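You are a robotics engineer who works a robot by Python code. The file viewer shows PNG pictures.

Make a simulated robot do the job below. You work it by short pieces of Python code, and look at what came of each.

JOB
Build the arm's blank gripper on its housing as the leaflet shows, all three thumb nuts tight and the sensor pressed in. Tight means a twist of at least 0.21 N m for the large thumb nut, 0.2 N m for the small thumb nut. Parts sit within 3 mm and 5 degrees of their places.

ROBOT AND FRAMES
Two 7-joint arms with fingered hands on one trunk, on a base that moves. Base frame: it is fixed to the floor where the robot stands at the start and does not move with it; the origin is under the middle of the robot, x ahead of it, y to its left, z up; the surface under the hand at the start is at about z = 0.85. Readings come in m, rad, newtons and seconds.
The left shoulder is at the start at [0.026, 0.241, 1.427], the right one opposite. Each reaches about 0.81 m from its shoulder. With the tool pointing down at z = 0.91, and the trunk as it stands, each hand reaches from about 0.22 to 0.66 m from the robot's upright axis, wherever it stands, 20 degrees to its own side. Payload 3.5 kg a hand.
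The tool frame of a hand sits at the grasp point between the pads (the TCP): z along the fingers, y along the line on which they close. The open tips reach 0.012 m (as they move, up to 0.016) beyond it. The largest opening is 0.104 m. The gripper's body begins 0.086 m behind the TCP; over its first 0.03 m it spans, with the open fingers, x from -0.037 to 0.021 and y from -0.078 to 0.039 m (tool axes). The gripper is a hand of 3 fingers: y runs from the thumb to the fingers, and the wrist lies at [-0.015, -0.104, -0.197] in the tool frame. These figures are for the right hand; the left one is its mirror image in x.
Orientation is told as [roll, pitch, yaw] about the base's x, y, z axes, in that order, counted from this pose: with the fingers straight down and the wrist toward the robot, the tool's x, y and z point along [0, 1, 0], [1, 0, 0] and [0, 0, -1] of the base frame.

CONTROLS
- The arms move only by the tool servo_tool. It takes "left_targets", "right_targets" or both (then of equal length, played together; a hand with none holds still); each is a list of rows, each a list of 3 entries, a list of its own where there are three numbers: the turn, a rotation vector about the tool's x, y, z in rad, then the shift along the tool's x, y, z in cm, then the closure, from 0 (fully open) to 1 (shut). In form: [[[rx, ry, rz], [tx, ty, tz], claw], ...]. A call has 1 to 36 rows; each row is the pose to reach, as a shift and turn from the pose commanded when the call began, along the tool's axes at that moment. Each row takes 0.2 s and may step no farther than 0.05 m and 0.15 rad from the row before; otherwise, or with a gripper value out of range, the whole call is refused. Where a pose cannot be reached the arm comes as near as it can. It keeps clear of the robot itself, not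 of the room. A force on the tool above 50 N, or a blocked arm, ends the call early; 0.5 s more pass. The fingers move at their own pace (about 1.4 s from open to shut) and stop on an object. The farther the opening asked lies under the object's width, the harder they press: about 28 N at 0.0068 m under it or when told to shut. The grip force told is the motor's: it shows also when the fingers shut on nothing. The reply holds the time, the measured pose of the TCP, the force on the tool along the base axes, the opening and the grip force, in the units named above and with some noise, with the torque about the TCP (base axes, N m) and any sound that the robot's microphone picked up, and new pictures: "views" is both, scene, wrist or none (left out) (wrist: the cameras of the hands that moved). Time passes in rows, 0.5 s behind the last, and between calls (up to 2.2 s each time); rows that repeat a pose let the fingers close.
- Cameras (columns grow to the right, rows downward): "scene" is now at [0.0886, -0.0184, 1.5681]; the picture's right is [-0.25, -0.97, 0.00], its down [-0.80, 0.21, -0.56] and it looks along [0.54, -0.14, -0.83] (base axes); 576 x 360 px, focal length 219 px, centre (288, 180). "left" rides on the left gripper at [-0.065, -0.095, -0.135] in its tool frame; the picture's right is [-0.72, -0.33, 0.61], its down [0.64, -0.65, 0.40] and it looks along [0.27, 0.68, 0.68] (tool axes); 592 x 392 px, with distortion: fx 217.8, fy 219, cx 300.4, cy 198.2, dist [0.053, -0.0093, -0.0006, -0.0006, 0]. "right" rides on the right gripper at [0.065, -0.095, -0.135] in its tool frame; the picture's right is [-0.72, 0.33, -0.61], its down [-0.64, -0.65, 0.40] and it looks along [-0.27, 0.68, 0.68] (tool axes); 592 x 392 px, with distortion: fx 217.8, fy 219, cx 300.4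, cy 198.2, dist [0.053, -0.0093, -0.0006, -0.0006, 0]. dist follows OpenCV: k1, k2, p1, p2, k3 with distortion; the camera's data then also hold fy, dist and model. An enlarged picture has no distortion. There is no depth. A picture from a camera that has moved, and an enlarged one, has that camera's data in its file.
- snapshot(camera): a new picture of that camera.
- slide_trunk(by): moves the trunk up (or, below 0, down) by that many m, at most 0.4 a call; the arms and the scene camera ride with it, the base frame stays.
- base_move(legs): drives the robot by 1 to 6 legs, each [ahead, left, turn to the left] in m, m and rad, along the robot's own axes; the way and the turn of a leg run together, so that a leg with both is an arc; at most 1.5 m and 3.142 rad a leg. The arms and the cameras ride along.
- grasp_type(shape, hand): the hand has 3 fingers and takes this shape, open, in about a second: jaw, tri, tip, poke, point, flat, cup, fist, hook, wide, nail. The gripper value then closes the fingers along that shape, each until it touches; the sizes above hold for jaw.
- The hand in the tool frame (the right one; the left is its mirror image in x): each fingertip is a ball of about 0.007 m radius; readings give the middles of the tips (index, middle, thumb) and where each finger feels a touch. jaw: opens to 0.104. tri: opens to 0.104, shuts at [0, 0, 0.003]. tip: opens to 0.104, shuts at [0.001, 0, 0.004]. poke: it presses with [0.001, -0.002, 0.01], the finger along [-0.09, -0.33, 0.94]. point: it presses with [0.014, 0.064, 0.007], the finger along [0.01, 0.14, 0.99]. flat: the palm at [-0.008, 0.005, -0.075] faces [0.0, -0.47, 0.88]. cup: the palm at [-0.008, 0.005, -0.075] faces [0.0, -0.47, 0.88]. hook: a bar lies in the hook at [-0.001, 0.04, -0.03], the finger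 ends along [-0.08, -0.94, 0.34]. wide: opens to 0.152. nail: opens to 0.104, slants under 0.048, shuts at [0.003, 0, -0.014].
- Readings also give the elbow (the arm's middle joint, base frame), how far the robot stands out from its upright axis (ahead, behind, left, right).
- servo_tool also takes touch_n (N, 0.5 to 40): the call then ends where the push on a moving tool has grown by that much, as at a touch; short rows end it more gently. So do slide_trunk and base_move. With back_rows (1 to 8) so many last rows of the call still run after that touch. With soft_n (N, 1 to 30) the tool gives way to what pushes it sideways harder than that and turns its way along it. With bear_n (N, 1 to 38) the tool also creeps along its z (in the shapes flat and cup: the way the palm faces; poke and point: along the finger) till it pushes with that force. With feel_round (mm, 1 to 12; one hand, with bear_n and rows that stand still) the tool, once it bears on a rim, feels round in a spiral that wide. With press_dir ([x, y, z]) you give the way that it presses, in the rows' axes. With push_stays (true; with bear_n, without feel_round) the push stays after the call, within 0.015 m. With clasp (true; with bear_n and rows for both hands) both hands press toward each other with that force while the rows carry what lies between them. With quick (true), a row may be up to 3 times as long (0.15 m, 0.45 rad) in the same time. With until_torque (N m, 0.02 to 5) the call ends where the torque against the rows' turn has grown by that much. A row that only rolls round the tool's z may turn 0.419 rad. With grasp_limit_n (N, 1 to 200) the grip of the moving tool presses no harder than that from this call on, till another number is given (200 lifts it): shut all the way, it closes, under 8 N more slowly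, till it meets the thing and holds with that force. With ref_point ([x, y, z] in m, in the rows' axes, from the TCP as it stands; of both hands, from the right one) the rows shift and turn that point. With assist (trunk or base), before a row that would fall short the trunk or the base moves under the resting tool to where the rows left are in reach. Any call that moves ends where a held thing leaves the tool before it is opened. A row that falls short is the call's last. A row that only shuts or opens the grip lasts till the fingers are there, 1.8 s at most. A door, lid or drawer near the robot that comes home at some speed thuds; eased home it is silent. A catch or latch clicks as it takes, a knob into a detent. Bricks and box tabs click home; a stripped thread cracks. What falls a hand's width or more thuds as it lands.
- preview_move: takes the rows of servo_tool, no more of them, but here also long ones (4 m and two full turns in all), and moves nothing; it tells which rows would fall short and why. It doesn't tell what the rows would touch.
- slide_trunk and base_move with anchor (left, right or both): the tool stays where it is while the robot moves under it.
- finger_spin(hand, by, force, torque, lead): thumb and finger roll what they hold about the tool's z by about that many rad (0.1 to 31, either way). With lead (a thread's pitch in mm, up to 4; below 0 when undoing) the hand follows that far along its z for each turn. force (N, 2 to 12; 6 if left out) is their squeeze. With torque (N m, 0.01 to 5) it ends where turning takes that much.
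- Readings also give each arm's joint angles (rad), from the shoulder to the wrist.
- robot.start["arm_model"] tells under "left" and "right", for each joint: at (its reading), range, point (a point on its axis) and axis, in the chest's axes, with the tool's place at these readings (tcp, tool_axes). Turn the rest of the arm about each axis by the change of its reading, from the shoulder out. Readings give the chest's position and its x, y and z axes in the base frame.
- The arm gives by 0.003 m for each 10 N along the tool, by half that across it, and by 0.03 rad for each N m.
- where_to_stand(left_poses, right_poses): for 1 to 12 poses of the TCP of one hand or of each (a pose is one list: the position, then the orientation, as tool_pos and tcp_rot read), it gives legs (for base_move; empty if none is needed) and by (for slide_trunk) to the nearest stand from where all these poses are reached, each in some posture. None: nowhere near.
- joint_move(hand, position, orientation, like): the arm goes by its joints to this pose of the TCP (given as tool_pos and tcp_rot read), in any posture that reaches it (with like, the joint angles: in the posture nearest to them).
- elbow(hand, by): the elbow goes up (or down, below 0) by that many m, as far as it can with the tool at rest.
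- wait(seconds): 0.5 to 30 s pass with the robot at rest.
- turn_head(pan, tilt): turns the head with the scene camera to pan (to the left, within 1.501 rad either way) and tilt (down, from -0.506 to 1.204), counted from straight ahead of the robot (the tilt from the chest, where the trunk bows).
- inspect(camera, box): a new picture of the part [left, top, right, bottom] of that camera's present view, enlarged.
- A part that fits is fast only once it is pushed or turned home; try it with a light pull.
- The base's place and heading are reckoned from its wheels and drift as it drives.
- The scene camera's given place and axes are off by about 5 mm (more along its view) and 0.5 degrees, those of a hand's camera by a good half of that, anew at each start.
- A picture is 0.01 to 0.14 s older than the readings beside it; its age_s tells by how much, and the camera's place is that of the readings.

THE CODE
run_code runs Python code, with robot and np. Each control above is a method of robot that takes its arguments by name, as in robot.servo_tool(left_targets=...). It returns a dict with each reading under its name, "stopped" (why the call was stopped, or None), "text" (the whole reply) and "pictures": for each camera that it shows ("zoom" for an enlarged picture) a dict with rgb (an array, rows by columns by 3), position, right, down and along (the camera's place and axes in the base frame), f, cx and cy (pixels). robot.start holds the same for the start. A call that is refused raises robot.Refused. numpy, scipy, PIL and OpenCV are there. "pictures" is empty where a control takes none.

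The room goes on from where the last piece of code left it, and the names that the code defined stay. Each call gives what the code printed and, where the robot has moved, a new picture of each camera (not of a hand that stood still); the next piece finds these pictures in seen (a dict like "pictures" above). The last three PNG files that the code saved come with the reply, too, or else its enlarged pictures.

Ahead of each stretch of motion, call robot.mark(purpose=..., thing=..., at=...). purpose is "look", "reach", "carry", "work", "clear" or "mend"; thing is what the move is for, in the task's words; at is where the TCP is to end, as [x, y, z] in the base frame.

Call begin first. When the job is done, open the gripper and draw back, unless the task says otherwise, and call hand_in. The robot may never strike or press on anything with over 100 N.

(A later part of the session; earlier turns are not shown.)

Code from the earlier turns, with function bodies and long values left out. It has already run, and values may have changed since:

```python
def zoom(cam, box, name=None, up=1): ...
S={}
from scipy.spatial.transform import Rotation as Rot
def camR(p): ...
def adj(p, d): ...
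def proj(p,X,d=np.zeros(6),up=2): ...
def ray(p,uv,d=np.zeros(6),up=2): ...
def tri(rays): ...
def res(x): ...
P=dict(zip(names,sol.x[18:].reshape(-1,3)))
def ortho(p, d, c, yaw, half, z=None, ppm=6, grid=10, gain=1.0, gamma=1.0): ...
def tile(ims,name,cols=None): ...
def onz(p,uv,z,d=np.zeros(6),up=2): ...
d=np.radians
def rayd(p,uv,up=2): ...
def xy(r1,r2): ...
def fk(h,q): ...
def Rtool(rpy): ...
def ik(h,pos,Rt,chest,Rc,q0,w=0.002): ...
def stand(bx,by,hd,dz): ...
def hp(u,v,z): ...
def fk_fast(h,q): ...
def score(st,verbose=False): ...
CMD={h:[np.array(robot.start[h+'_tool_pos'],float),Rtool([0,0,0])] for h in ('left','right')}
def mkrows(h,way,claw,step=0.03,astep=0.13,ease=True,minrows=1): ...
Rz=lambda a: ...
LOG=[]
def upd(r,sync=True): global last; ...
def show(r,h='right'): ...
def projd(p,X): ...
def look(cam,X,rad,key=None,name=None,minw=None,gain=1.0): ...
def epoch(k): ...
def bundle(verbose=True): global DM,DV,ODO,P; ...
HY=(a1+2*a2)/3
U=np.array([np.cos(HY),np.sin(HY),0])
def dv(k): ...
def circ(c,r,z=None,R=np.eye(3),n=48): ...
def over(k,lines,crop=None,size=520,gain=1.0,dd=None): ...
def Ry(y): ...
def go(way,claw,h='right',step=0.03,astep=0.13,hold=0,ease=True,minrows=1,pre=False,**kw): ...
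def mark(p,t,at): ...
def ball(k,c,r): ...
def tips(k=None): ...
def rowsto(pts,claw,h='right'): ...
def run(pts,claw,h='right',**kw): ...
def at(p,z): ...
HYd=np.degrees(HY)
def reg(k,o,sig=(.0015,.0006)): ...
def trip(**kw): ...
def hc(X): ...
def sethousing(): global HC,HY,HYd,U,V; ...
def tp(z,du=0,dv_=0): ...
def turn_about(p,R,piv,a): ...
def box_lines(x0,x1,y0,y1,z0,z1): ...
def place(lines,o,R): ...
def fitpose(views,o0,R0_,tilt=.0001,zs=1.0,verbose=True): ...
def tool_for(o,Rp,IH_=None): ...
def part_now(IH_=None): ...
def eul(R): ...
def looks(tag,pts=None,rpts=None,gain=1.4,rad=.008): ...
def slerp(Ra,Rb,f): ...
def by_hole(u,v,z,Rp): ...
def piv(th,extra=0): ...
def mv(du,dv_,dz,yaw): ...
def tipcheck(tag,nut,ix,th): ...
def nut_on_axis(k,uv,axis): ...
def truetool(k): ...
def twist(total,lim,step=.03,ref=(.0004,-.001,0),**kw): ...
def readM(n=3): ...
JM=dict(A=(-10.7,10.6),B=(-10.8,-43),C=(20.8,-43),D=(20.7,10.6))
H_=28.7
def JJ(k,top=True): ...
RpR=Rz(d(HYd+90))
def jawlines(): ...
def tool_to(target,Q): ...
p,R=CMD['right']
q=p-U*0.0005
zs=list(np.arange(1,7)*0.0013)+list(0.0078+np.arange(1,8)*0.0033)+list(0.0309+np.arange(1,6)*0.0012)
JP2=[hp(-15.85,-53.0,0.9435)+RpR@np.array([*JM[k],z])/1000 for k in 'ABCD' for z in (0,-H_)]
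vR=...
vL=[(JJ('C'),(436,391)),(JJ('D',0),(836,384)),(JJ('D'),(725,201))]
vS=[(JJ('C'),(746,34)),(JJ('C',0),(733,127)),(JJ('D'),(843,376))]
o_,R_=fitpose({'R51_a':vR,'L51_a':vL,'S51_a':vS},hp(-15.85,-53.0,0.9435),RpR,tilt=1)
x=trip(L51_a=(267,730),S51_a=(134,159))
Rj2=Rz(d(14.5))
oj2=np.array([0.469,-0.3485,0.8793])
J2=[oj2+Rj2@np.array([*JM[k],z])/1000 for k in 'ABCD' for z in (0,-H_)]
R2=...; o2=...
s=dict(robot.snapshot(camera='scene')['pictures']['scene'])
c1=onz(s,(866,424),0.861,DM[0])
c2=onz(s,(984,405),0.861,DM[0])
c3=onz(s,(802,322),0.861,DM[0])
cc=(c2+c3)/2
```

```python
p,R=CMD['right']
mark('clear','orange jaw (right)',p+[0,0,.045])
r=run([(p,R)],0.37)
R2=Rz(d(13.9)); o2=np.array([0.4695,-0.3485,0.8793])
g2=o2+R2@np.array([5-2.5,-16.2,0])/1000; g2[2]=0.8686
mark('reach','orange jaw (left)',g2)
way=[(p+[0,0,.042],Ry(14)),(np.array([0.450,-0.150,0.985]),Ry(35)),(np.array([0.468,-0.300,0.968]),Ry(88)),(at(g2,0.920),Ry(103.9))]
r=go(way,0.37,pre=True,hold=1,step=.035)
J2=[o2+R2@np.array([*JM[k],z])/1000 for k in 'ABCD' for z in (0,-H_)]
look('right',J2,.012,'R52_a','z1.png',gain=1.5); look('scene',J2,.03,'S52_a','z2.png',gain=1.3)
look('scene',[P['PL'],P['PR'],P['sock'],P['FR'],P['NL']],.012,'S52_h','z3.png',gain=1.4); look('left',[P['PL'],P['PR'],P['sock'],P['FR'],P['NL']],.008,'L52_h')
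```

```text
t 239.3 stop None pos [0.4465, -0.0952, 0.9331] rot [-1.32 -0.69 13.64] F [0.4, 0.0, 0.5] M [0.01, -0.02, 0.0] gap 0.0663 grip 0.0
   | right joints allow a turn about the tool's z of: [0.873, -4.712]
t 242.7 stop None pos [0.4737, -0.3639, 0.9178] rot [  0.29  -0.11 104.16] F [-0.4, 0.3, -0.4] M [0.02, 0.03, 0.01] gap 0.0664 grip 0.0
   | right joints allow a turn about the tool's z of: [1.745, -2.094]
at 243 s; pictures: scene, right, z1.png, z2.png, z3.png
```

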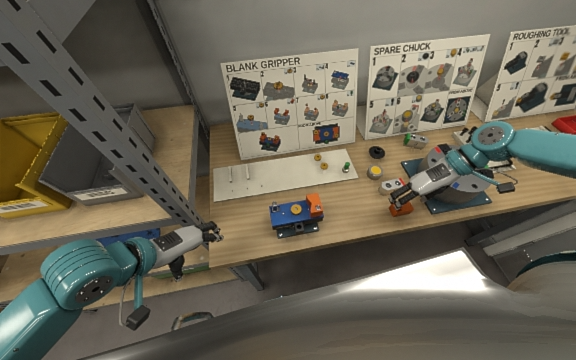

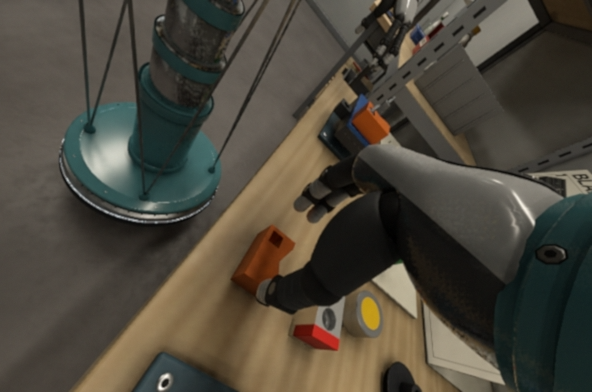

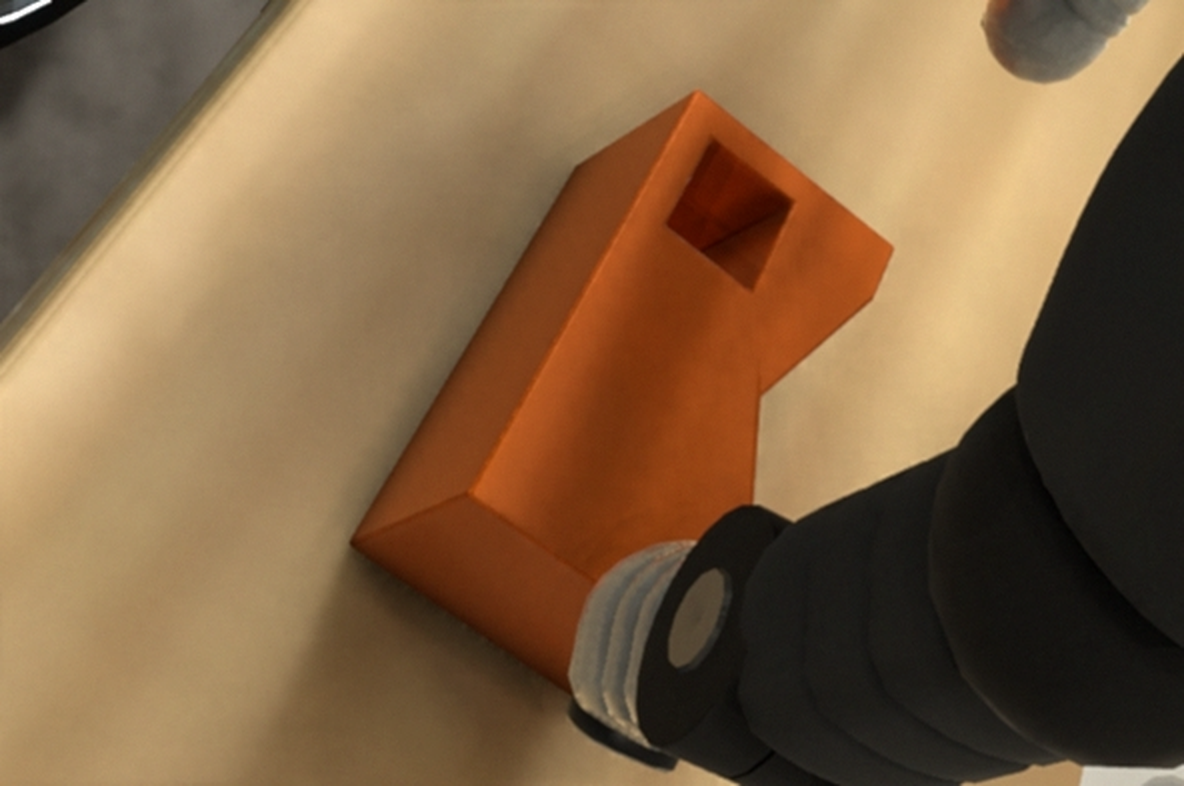

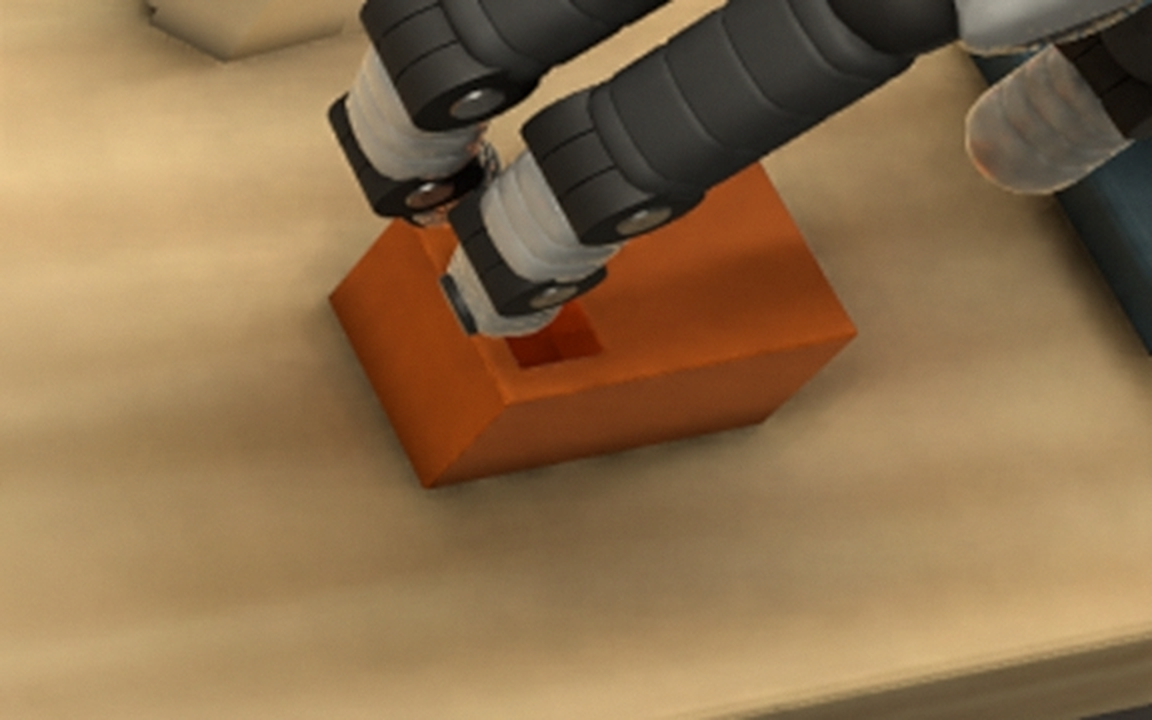

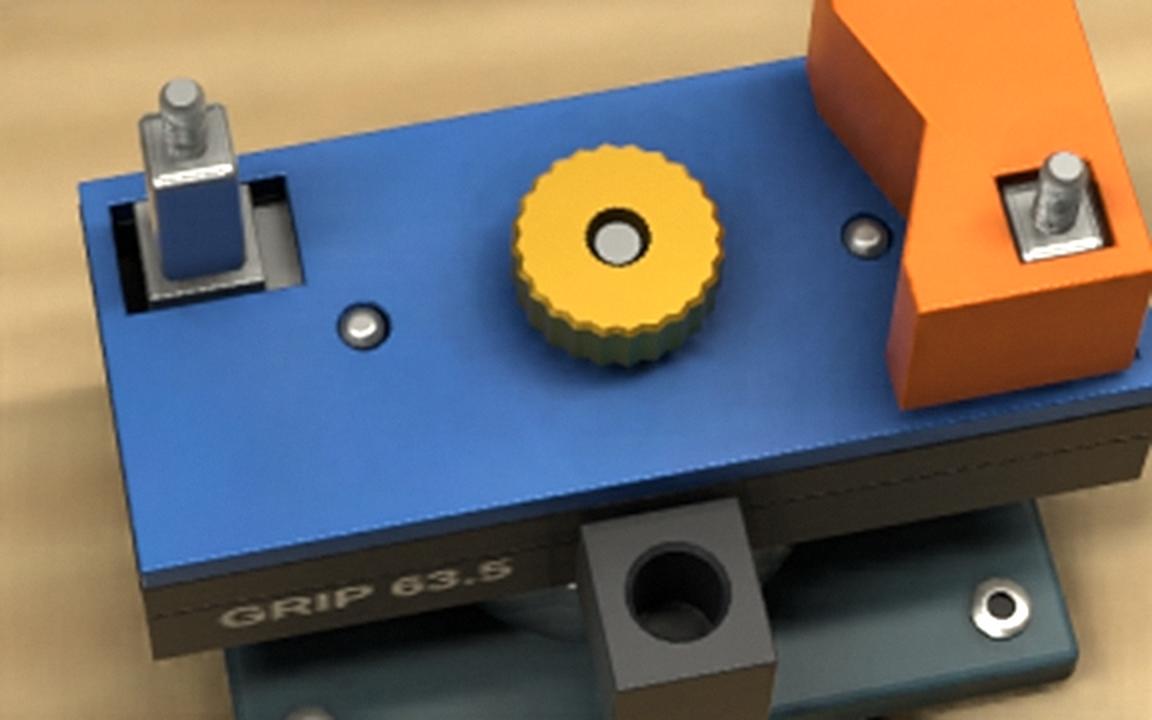

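```python
vR=[(JJ('A'),(698,90)),(JJ('D'),(894,248)),(JJ('B'),(471,493)),(JJ('B',0),(349,543)),(JJ('A',0),(577,168)),((-6.2,6.2,0),(715,139)),((6.2,6.2,0),(795,203)),((6.2,-6.2,0),(752,291)),((-6.2,-6.2,0),(666,224))]
oR,RR=fitpose({'R52_a':vR},o2,R2); a2=np.degrees(np.arctan2(RR[1,0],RR[0,0])); print(oR,a2)
vS=[(JJ('A'),(508,404)),(JJ('A',0),(427,489)),(JJ('B'),(858,331)),(JJ('B',0),(762,424)),(JJ('D',0),(329,298))]
oS,RS=fitpose({'S52_a':vS},o2,R2,zs=.0003); print(oS)
p,R=CMD['right']
tg=oR+RR@np.array([2.5,-16.2-0.0,0])/1000; tg[2]=oR[2]-0.0107; print((tg-p)*1000)
Rg=Ry(a2+90)
r=go([(at(tg,p[2]-0.015),Rg),(tg,Rg)],0.37,step=.008,touch_n=3,hold=1)
look('right',J2,.012,'R53_a','z1.png',gain=1.5); look('scene',J2,.03,'S53_a','z2.png',gain=1.3)
```

```text
shift mm [2.8816 0.3833 1.3015] rot deg [-0.0002 -0.     -0.0111] res [1.6 1.2 3.  1.5 5.9 2.7 2.9 1.9 1.4]
[ 0.4724 -0.3481  0.8806] 13.888874195818303
shift mm [-0.7497  0.3537 -0.0006] rot deg [0.     0.0001 0.4987] res [0.7 0.7 2.5 5.3 0.2]
[ 0.4688 -0.3481  0.8793]
[  4.9971   0.657  -47.8985]
t 245.3 stop None pos [0.4795, -0.3632, 0.8701] rot [  0.06   0.17 103.76] F [-0.6, 0.7, -0.6] M [0.0, 0.0, 0.01] gap 0.0664 grip 0.1
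   | right joints allow a turn about the tool's z of: [0.873, -2.094]
at 245 s; pictures: scene, right, z1.png, z2.png
```

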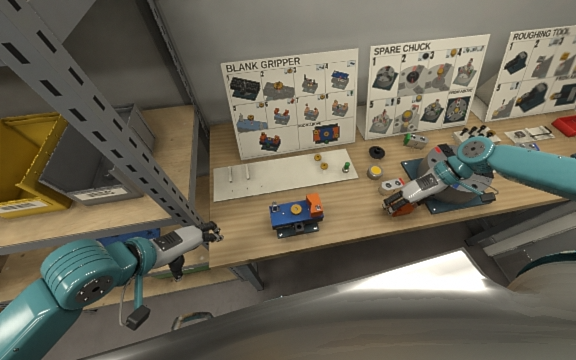

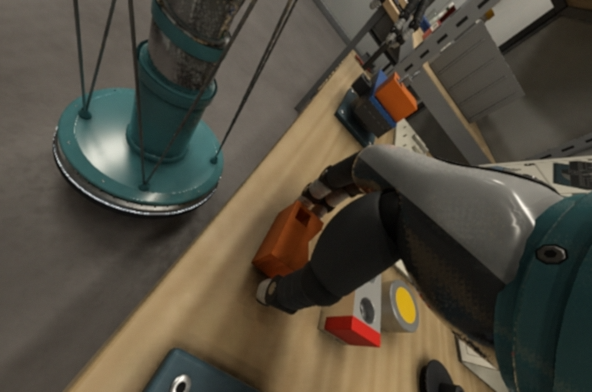

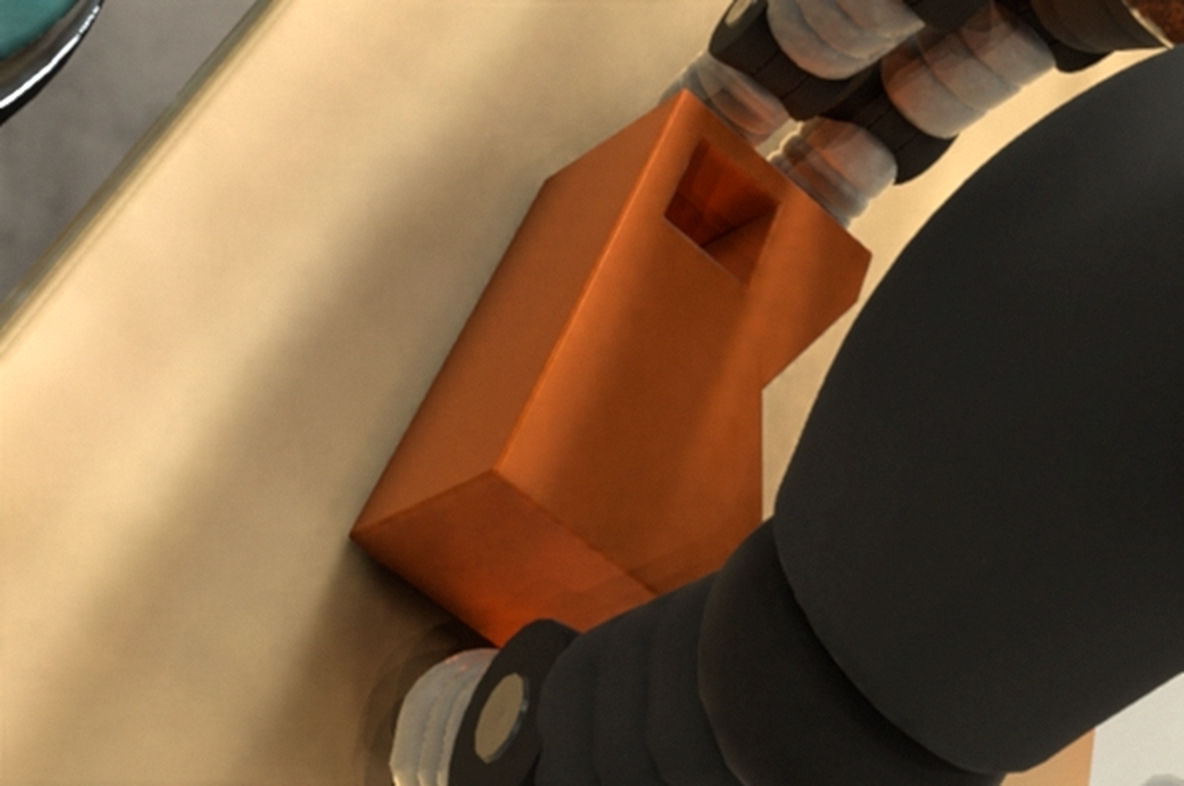

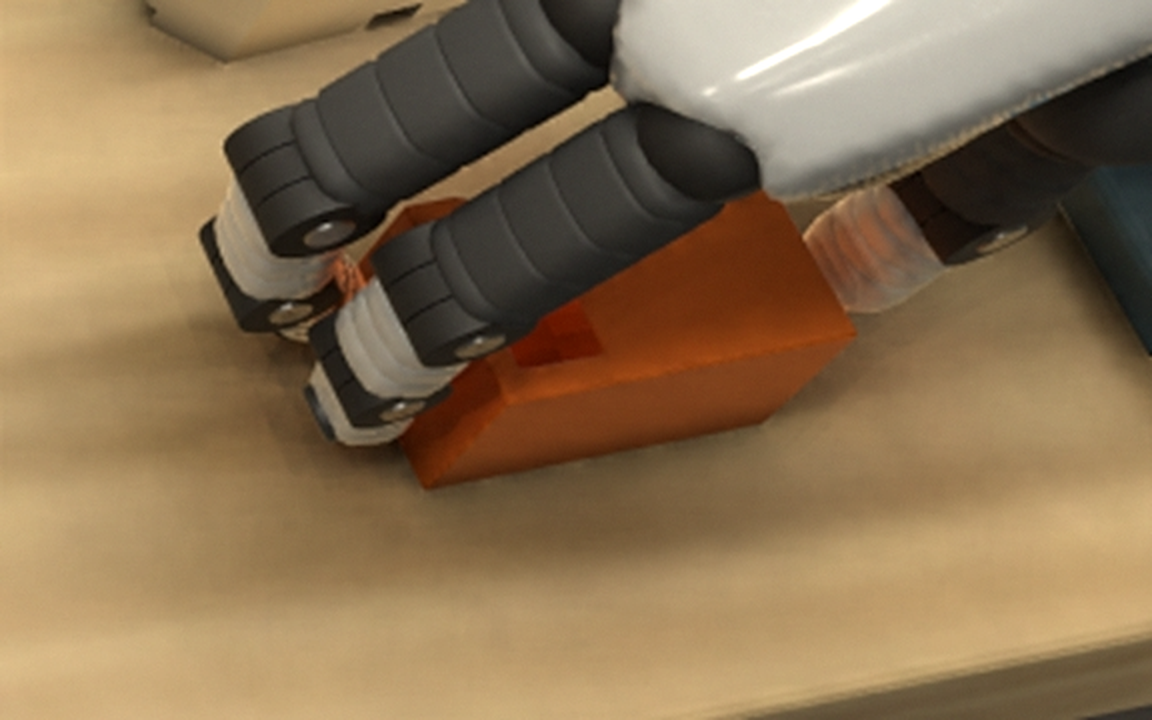

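```python
vR=[(JJ('A'),(685,89)),(JJ('D'),(873,256)),(JJ('B'),(495,471)),(JJ('B',0),(349,536)),(JJ('A',0),(545,181)),((-6.2,6.2,0),(702,138)),((-6.2,-6.2,0),(663,215))]
oR,RR=fitpose({'R53_a':vR},o2,R2)
p,R=CMD['right']
fc=R.T@(oR+RR@np.array([5,-16.2,-14.3])/1000-p)*1000; print('face centre',fc.round(1))
if abs(fc[0]+2.5)<2.5 and abs(fc[1])<3 and abs(fc[2]-4)<3:
    r=run([(p,R)]*2,1.0,grasp_limit_n=12); print(r['right_fingertips'])
    look('right',J2,.012,'R54_a','z1.png',gain=1.5)
```

```text
shift mm [ 2.1382  0.6993 -0.2454] rot deg [-0.0002 -0.     -0.1606] res [0.4 2.4 2.7 0.7 5.5 1.6 2.3]
face centre [-1.   0.6  5.3]
t 246.8 stop None pos [0.4797, -0.3633, 0.8699] rot [ -0.17   0.06 103.59] F [0.3, -0.3, 0.6] M [0.02, -0.02, 0.01] gap 0.0485 grip 12.3
   | right_touch: [[0.0062, 0.0257, 0.0043], [-0.0114, 0.0247, 0.0039], [-0.0003, -0.0287, 0.0037]]
   | right joints allow a turn about the tool's z of: [0.873, -2.094]
[[0.006, 0.0298, 0.0045], [-0.0107, 0.0303, 0.0037], [0.0005, -0.0342, 0.0031]]
at 247 s; pictures: scene, right, z1.png
```

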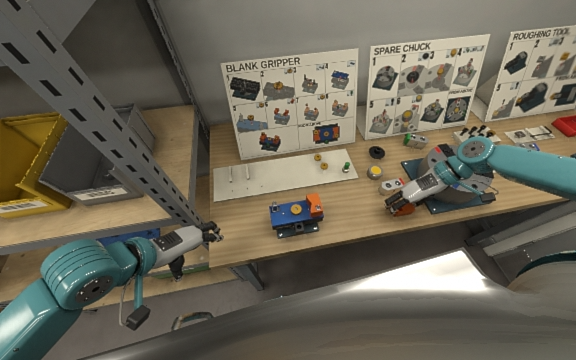

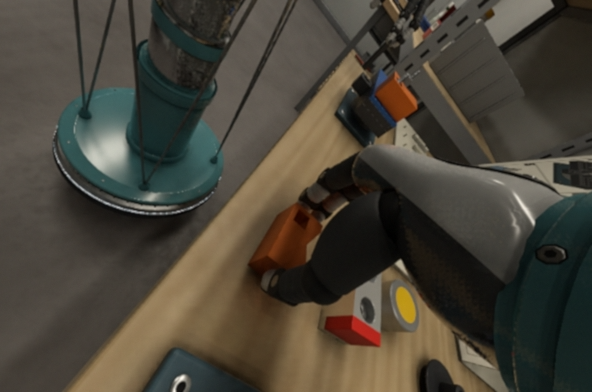

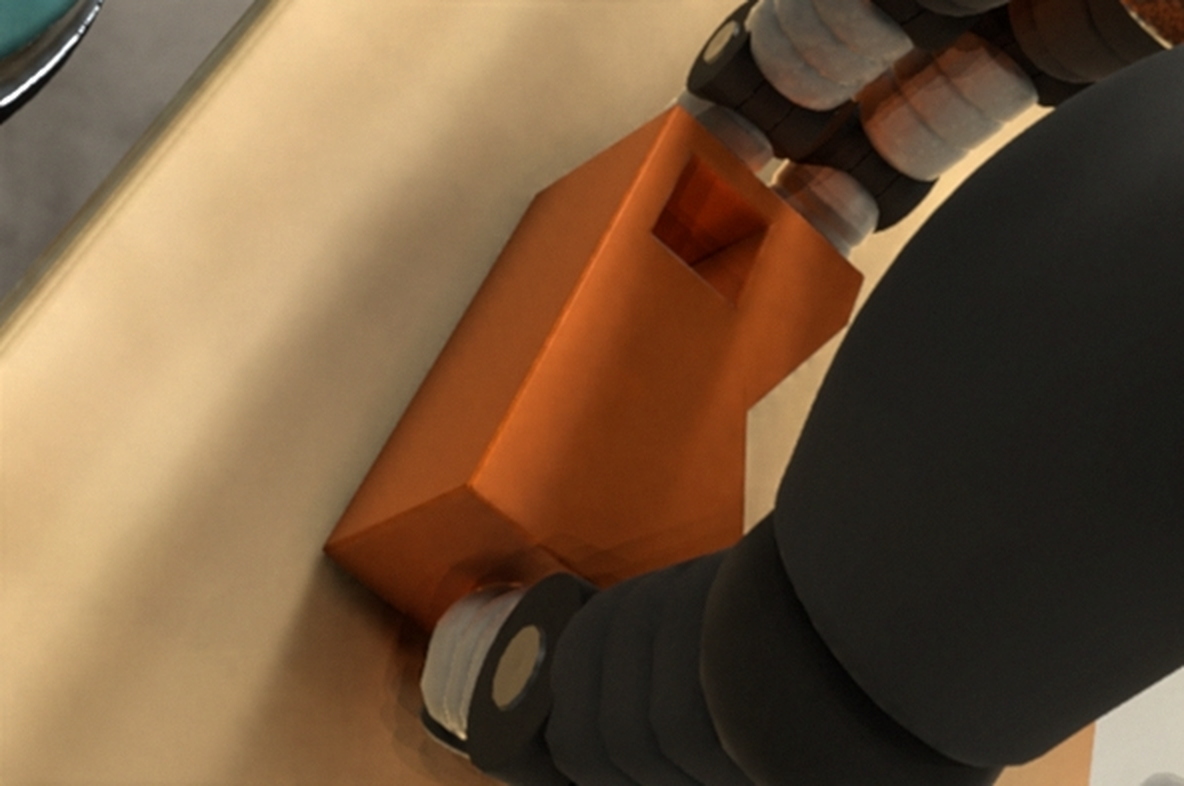

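```python
vR=[(JJ('A'),(679,103)),(JJ('D'),(863,276)),(JJ('B'),(469,484)),(JJ('B',0),(323,550)),(JJ('A',0),(537,195)),((-6.2,6.2,0),(695,152)),((-6.2,-6.2,0),(651,231))]
oR,RR=fitpose({'R54_a':vR},o2,R2)
p,R=CMD['right']
IH=(R.T@(oR-p),R.T@RR); print(IH[0]*1000)
pL=hp(16.85,54.5,0.9925); RpL=Rz(d(HYd-90))
th,Rh=tool_for(pL,RpL); print(th,eul(Rh))
off=np.array([0.002,0.0003,0])
way=[(p+[0,0,0.04],R),(np.array([0.470,-0.310,0.965]),Ry(90)),(np.array([0.452,-0.190,0.990]),Ry(58)),(np.array([0.441,-0.080,0.990]),Ry(30)),(th+off,Rh)]
rows=mkrows('right',way,1.0); print(len(rows)); print(robot.preview_move(right_targets=rows)['text'])
```

```text
shift mm [ 2.4063 -2.5454  0.0799] rot deg [-0.0002 -0.     -1.8957] res [1.3 2.5 3.1 2.  5.2 3.6 1.1]
[ 4.6673 13.7334 -9.5077]
[ 0.4241 -0.0026  0.983 ] [-179.94    0.17  105.1 ]
16
every row is in reach
right fingertips at the last pose, as now bent (base frame): [[0.454, 0.011, 0.98], [0.458, -0.005, 0.98], [0.394, -0.011, 0.982]]
at 247 s; pictures: scene
```

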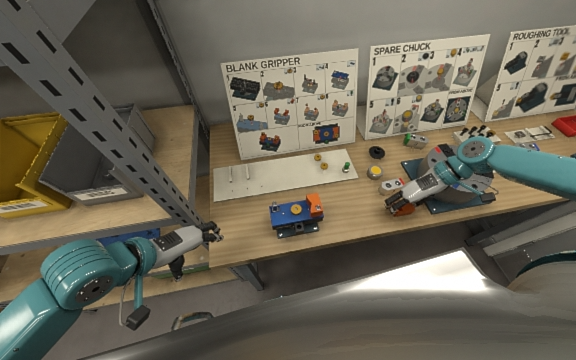

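```python
mark('carry','orange jaw (left)',at(th,0.936))
r=go(way,1.0,hold=1)
print(r['right_fingertips'])
JP2=[pL+RpL@np.array([*JM[k],z])/1000 for k in 'ABCD' for z in (0,-H_)]
looks(55,JP2+[P['PL']-[0,0,.04],P['pinL'],P['sock']],JP2+[P['sock'],P['scrL'],P['pinL'],P['NL']],gain=1.5,rad=.006)
```

```text
t 250.4 stop None pos [0.4258, -0.0037, 0.9847] rot [-0.34  0.06 15.13] F [-0.5, 0.0, -0.7] M [0.0, -0.01, 0.02] gap 0.0466 grip 12.1
   | right_touch: [[0.0063, 0.0246, 0.0043], [-0.0106, 0.0254, 0.0043], [0.0009, -0.029, 0.0027]]
   | right joints allow a turn about the tool's z of: [0.175, -4.538]
[[0.006, 0.0298, 0.0045], [-0.0106, 0.0299, 0.0035], [0.0005, -0.0342, 0.0031]]
at 250 s; pictures: scene, right, z1.png, z2.png, z3.png
```

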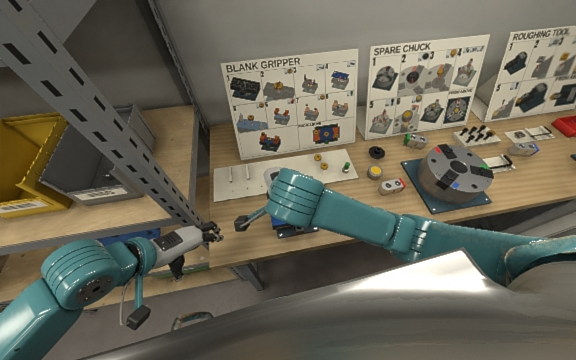

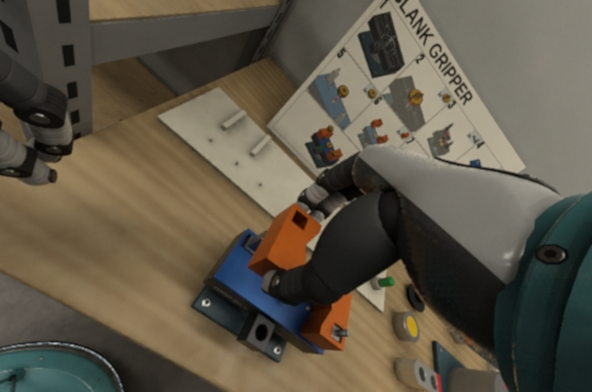

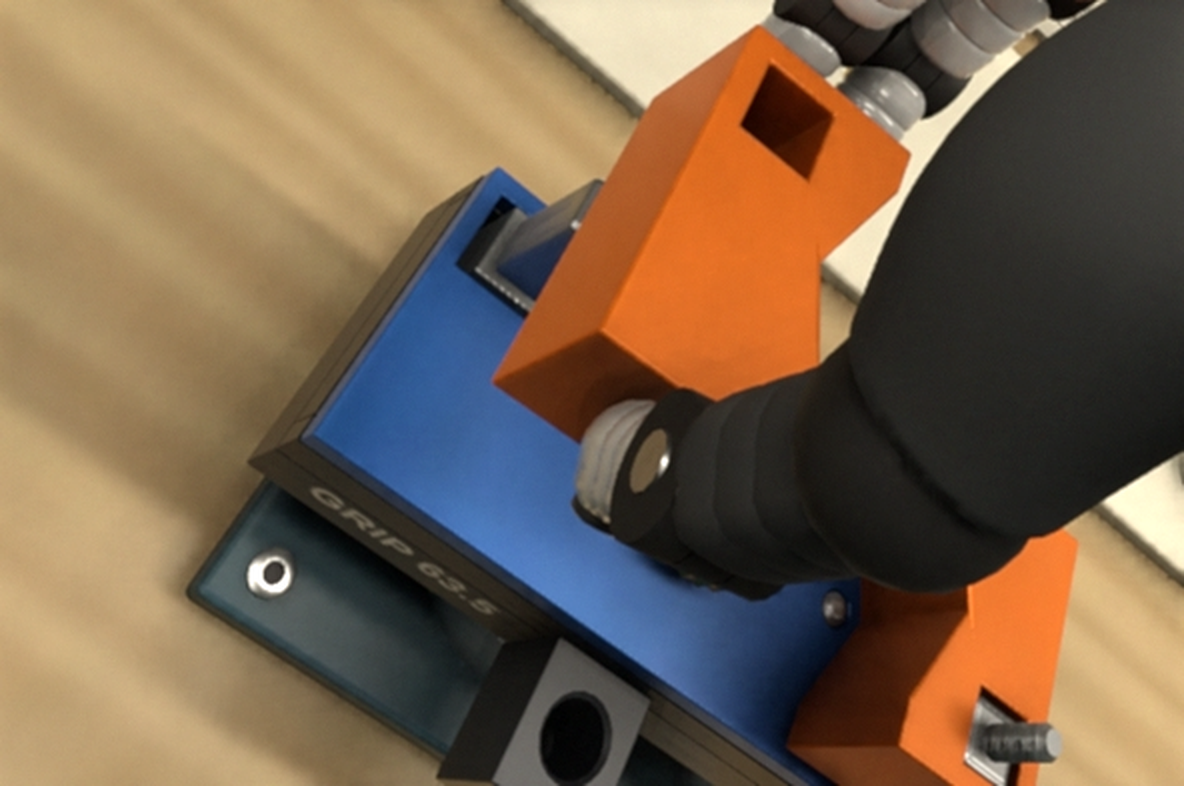

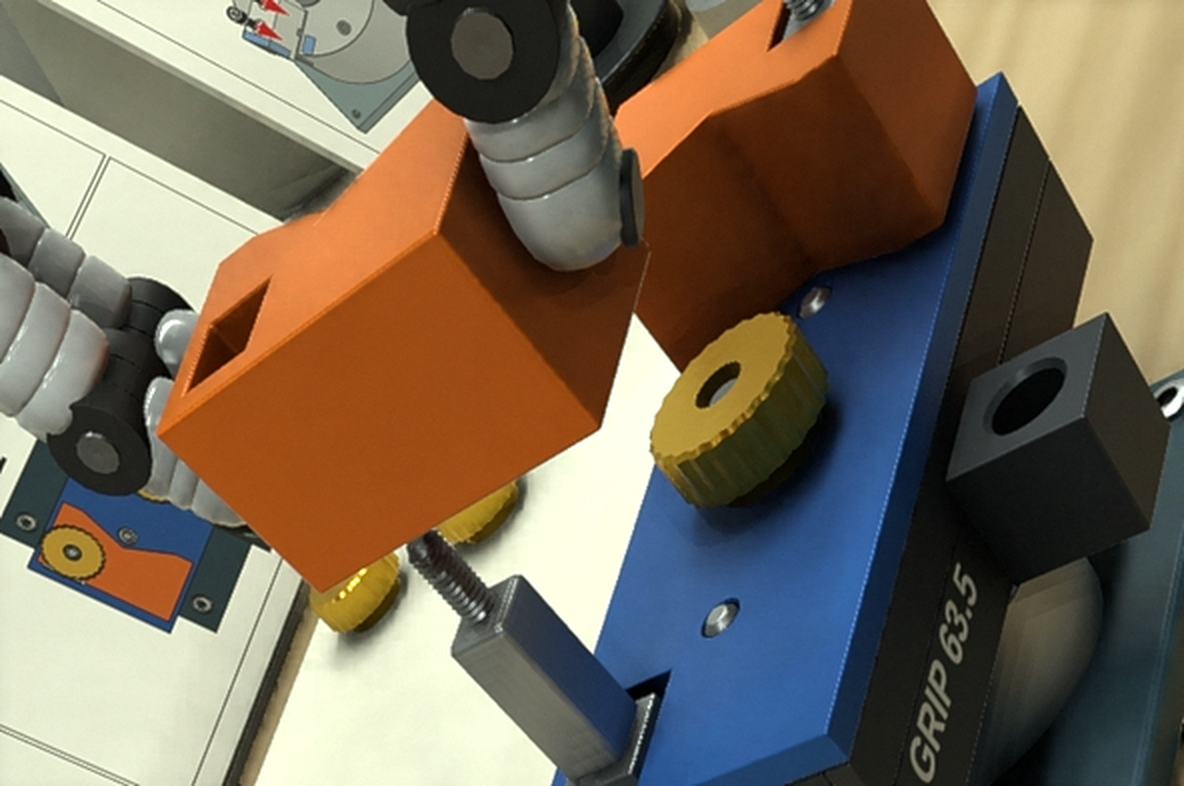

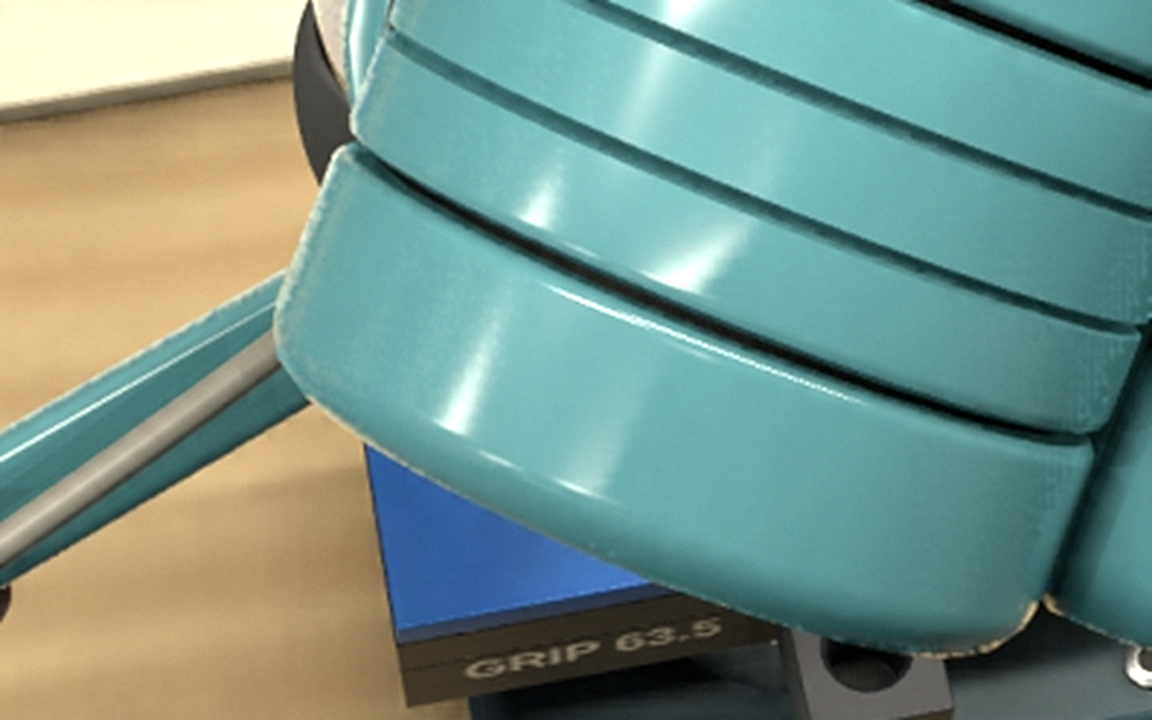

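```python
reg('S52_h',dict(pinL=(363,326),pinR=(865,237),scrR=(1001,607),stud=(618,242),sock=(679,591)))
P['cvNL']=onz(S['S52_h'],(140,575),0.9141,dv('S52_h')); P['cvFL']=onz(S['S52_h'],(79,184),0.9141,dv('S52_h'))
P['PR']=onz(S['S52_h'],(1066,167),0.9583,dv('S52_h')); P['PL']=onz(S['S52_h'],(181,95),0.9581,dv('S52_h'))
print(hc(P['cvNL']),hc(P['cvFL']),hc(P['PR']),hc(P['PL']))
reg('R55_a',dict(scrL=(271,573),sock=(576,738),pinR=(833,608),PR=(1052,742),cvNL=(313,432),cvFL=(499,167)),sig=(.003,.002))
reg('L55_a',dict(pinR=(815,301),pinL=(720,618),sock=(1026,397),cvNL=(827,736),PL=(420,545)))
vR=[(JJ('A'),(762,25)),(JJ('D'),(911,153)),(JJ('B'),(601,331)),(JJ('B',0),(493,382)),(JJ('A',0),(656,98)),((-6.2,6.2,0),(773,62)),((6.2,6.2,0),(835,115)),((6.2,-6.2,0),(809,180)),((-6.2,-6.2,0),(740,124))]
vL=[(JJ('A'),(158,430)),(JJ('A',0),(321,594)),(JJ('B'),(436,232)),(JJ('B',0),(600,427)),(JJ('D'),(219,266)),((-6.2,6.2,0),(187,393)),((6.2,-6.2,0),(271,277))]
for v in [{'R55_a':vR},{'L55_a':vL},{'R55_a':vR,'L55_a':vL}]:
    o_,R_=fitpose(v,pL,RpL,tilt=1); print(hc(o_),hc(o_+R_@[0,0,-.0287]))
for n,kw in dict(A=dict(R55_a=(762,25),L55_a=(158,430)),Ab=dict(R55_a=(656,98),L55_a=(321,594)),B=dict(R55_a=(601,331),L55_a=(436,232)),Bb=dict(R55_a=(493,382),L55_a=(600,427)),D=dict(R55_a=(911,153),L55_a=(219,266)),h1=dict(R55_a=(773,62),L55_a=(187,393)),h2=dict(R55_a=(809,180),L55_a=(271,277))).items():
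    x=trip(**kw); print(n,hc(x[0]),x[1])
postL=place(box_lines(-5.8,5.8,-5.8,5.8,-28,0),at(P['PL'],0.945),Rz(HY))
jl=place(jawlines(),o_,R_)
tile([over('R55_a',jl+postL,gain=1.5,size=600),over('L55_a',jl+postL,gain=1.5,size=600)],'z1.png')
```

```text
S52_h e [ 0.0001 -0.0001 -0.0001 -0.      0.0001 -0.    ] res [0.5 2.5 0.8 1.  0.9]
[-28.8  69.9 914.1] [ 29.05  69.58 914.1 ] [-15.28 -53.91 958.3 ] [ 16.61  54.8  958.1 ]
R55_a e [ 0.0015  0.002  -0.0022 -0.0005  0.0003 -0.0013] res [2.5 0.4 3.1 0.5 3.1 0.9]
L55_a e [ 0.0007 -0.0004 -0.0003  0.0001 -0.0001 -0.0001] res [1.2 0.4 1.2 2.7 1.3]
shift mm [-0.6539  0.7651  2.1656] rot deg [-1.8338 -0.025   1.294 ] res [2.6 1.3 0.9 0.6 1.6 1.5 0.9 1.1 2.7]
[ 16.39  55.4  994.67] [ 16.2   54.5  965.98]
shift mm [-2.5341  2.0643  2.1323] rot deg [-1.9022 -0.0117  0.6231] res [5.  3.9 1.1 0.9 4.8 1.6 3.3]
[ 14.87  57.1  994.63] [ 14.66  56.17 965.95]
shift mm [-0.145   0.5731  1.4262] rot deg [-1.8531 -0.367   1.2924] res [2.4 0.9 0.9 1.  1.7 2.7 1.9 1.6 2.9 4.4 6.3 1.6 3.4 1.8 1.5 4.2]
[ 16.84  55.09 993.93] [ 16.82  54.15 965.24]
A [ 27.06  65.68 993.78] [1.4, 1.5]
Ab [ 27.51  64.79 963.88] [0.5, 0.5]
B [-26.3   64.87 993.66] [1.1, 1.1]
Bb [-26.38  63.9  964.51] [0.3, 0.3]
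D [ 27.95  34.86 994.67] [0.4, 0.5]
h1 [ 22.96  61.44 993.85] [1.8, 2.0]
h2 [ 10.54  48.67 994.52] [0.7, 0.7]
at 250 s; pictures: z1.png
```

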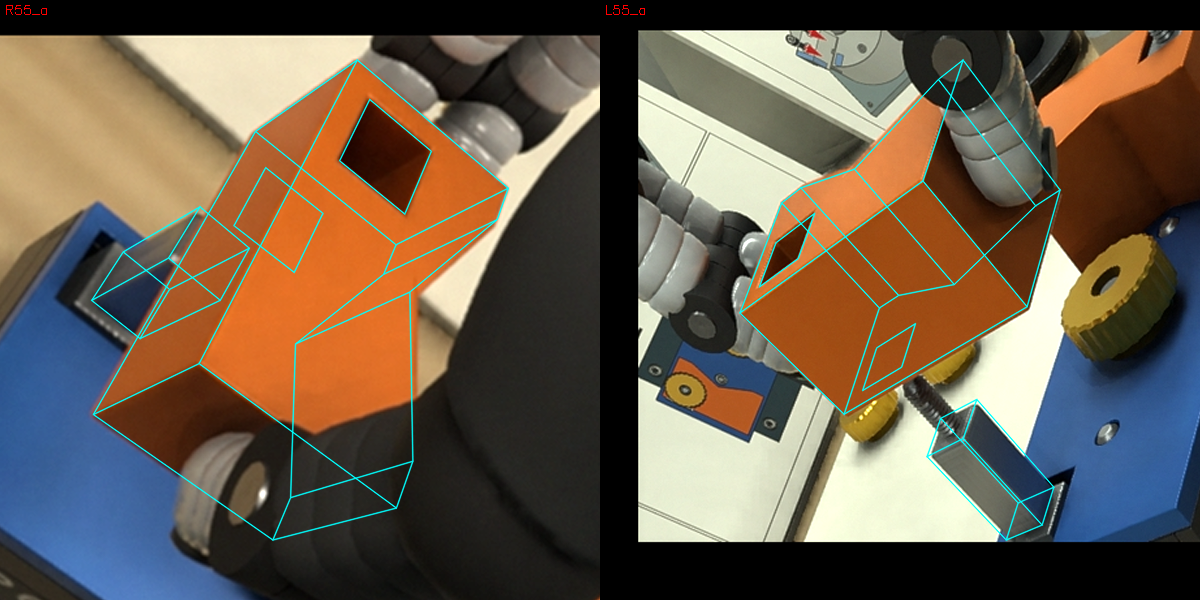

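```python
p,R=CMD['right']
ob=o_+R_@[0,0,-.0293]
Q=Rot.from_rotvec(np.radians([1.75,0.35,-1.2])).as_matrix()
pt,Rt=truetool('R55_a'); print('true-reading',(pt-p)*1000, ob[2])
T=lambda z,f=1: tool_to(hp(16.5,54.6,z),Rot.from_rotvec(f*Rot.from_matrix(Q).as_rotvec()).as_matrix())
zs=[0.9605,0.957,0.9535,0.950,0.948]+list(0.948-np.arange(1,6)*0.0013)+list(0.9415-np.arange(1,8)*0.0032)+list(0.9191-np.arange(1,6)*0.0012)
pts=[T(0.9635,.5)]+[T(z) for z in zs]
r=run(pts,1.0,touch_n=3.5)
print(ob[2]-(p[2]-CMD['right'][0][2]))
JP2=[hp(16.5,54.6,0.9455)+RpL@np.array([*JM[k],z])/1000 for k in 'ABCD' for z in (0,-H_)]
look('right',JP2+[P['sock'],P['scrL'],P['pinL'],P['NL'],P['PR']],.006,'R56_a','z1.png',gain=1.5)
look('left',JP2+[P['PL'],P['pinL'],P['sock'],P['cvNL'],P['PR']],.006,'L56_a','z2.png',gain=1.5)
```

```text
true-reading [-0.9606  0.1059  0.7648] 0.9646421087141317
t 253.3 stop stopped in row 12 (right hand): the force on the tool changed by as much as was asked; the commanded pose now lies on the row's line, as far along as the tool got pos [0.4244, -0.0022, 0.9631] rot [ 1.72 -0.06 13.87] F [0.0, -0.2, -1.3] M [-0.02, -0.03, 0.0] gap 0.0468 grip 11.7
   | right_touch: [[0.0062, 0.0256, 0.0049], [-0.0101, 0.0253, 0.0038], [0.0003, -0.0291, 0.0032]]
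   | right joints allow a turn about the tool's z of: [0.349, -4.712]
   | stopped in row 12 (right hand): the force on the tool changed by as much as was asked; the commanded pose now lies on the row's line, as far along as the tool got
0.9430421087141316
at 253 s; pictures: scene, right, z1.png, z2.png
```

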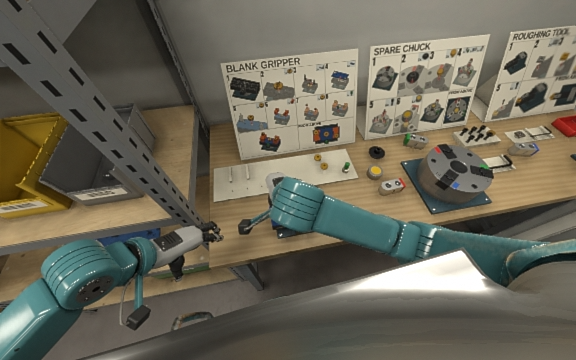

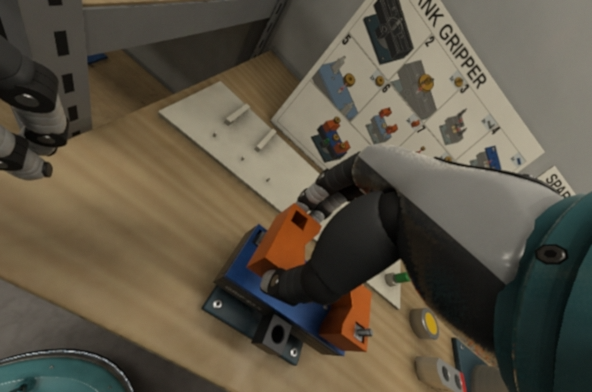

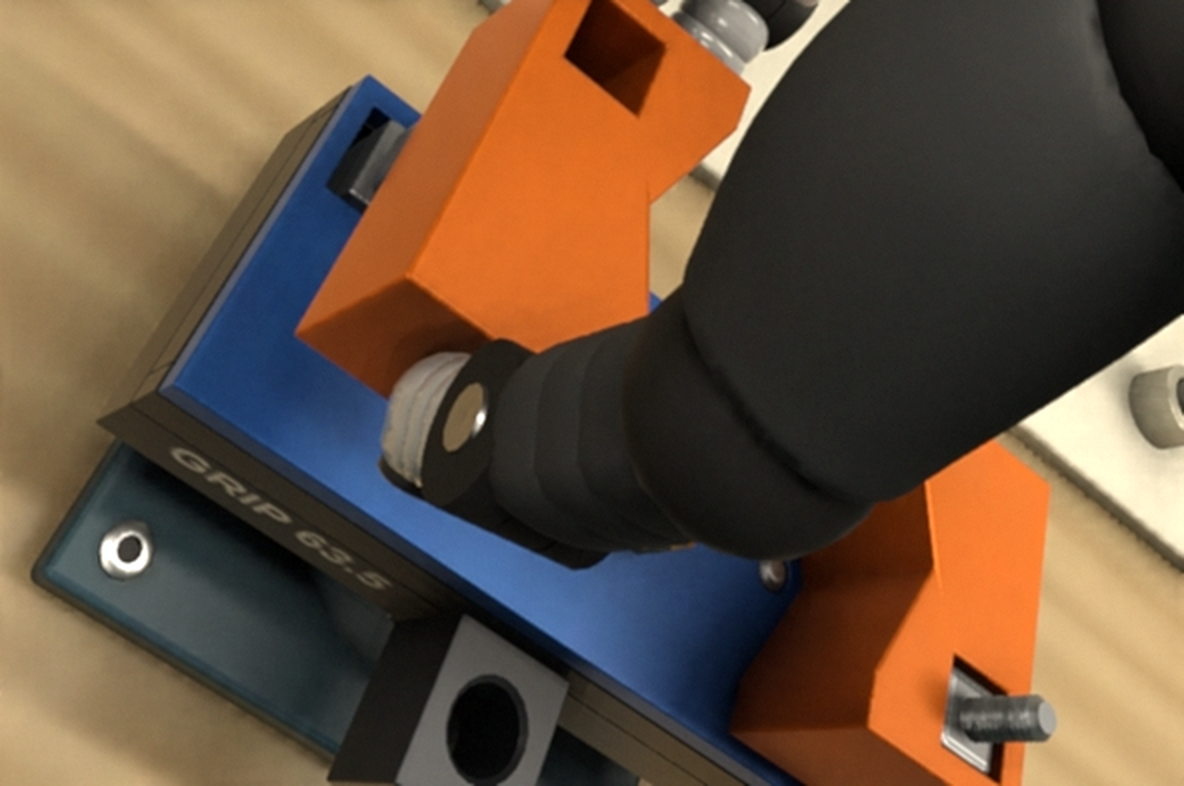

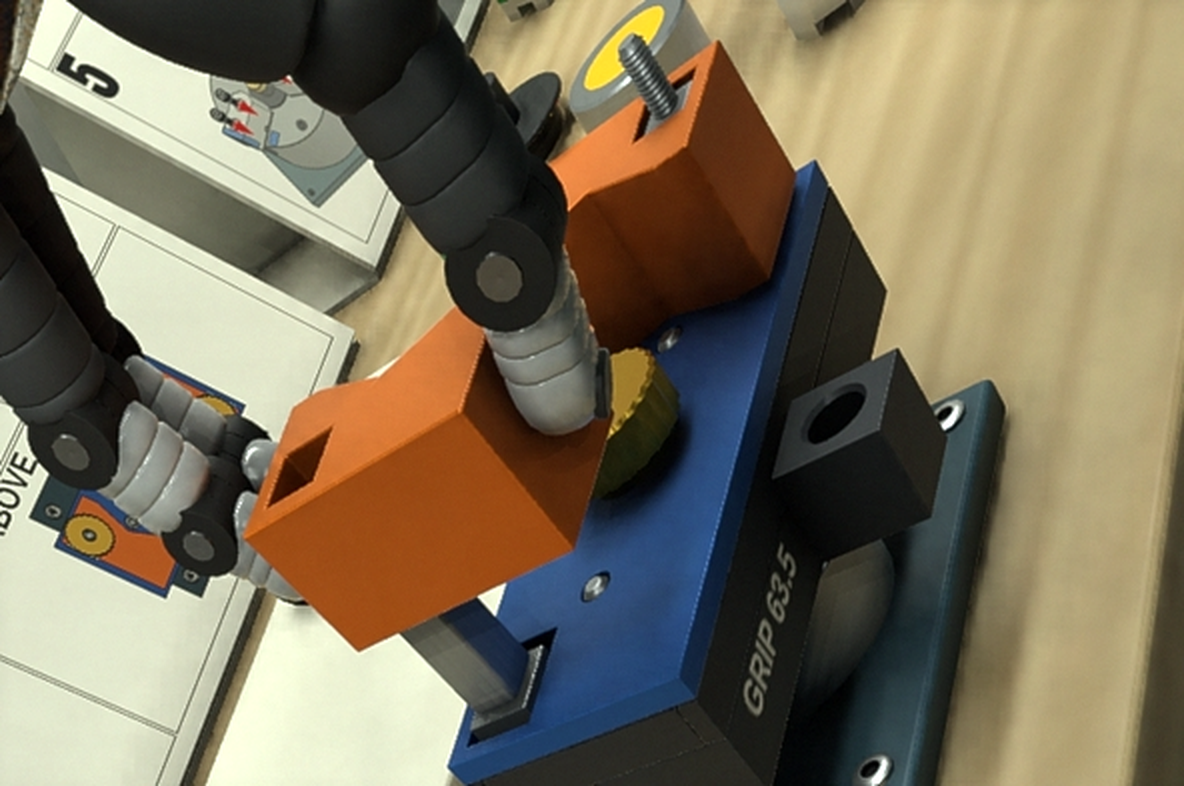

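```python
H_=29.3
reg('R56_a',dict(scrL=(127,549),sock=(487,729),pinR=(773,573),PR=(1045,718),cvNL=(173,387),cvFL=(369,74)),sig=(.003,.002))
reg('L56_a',dict(pinR=(670,339),pinL=(596,586),sock=(836,413),cvNL=(680,678),PR=(630,46),scrL=(874,769),scrR=(950,416),cvFL=(447,767)))
vR=[(JJ('D'),(751,89)),(JJ('B'),(408,276)),(JJ('B',0),(295,335)),((6.2,6.2,0),(666,47)),((6.2,-6.2,0),(638,118)),((-6.2,-6.2,0),(564,56))]
vL=[(JJ('A'),(244,536)),(JJ('A',0),(358,651)),(JJ('B'),(460,411)),(JJ('B',0),(573,549)),(JJ('D'),(294,406)),((-6.2,6.2,0),(269,507)),((6.2,-6.2,0),(333,425))]
for v in [{'R56_a':vR},{'R56_a':vR,'L56_a':vL}]:
    o_,R_=fitpose(v,hp(16.5,54.6,0.9735),RpL,tilt=1); print(hc(o_),hc(o_+R_@[0,0,-.0293]))
look('left',[hp(16.5,54.6,0.945),hp(16.5,54.6,0.914)],.014,'L56_b','z2.png',gain=1.6)
postL=place(box_lines(-5.8,5.8,-5.8,5.8,-28,0),at(P['PL'],0.945),Rz(HY))
jl=place(jawlines(),o_,R_)
tile([over('R56_a',jl+postL,gain=1.5,size=600),over('L56_b',postL+jl[-1:],gain=1.6,size=600)],'z1.png')
```

```text
R56_a e [-0.      0.0024 -0.0021 -0.0004  0.0002 -0.0002] res [1.9 1.3 2.3 1.2 3.7 1.4]
L56_a e [ 0.0005 -0.0009 -0.0007 -0.0001  0.0001  0.    ] res [1.7 0.8 1.3 1.9 1.5 2.1 3.6 3.1]
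shift mm [ 0.4573  1.1404 -0.6086] rot deg [-0.8327 -0.1056 -0.4876] res [0.6 0.1 0.4 0.9 2.7 1.6]
[ 17.21  55.6  972.89] [ 17.16  55.18 943.59]
shift mm [ 0.4094  1.1183 -0.4724] rot deg [-0.8543 -0.31   -0.6401] res [1.3 0.9 0.9 1.4 2.5 1.7 0.1 1.1 1.7 1.4 1.  2.  2.1]
[ 17.16  55.59 973.03] [ 17.21  55.13 943.73]
at 253 s; pictures: z2.png, z1.png
```

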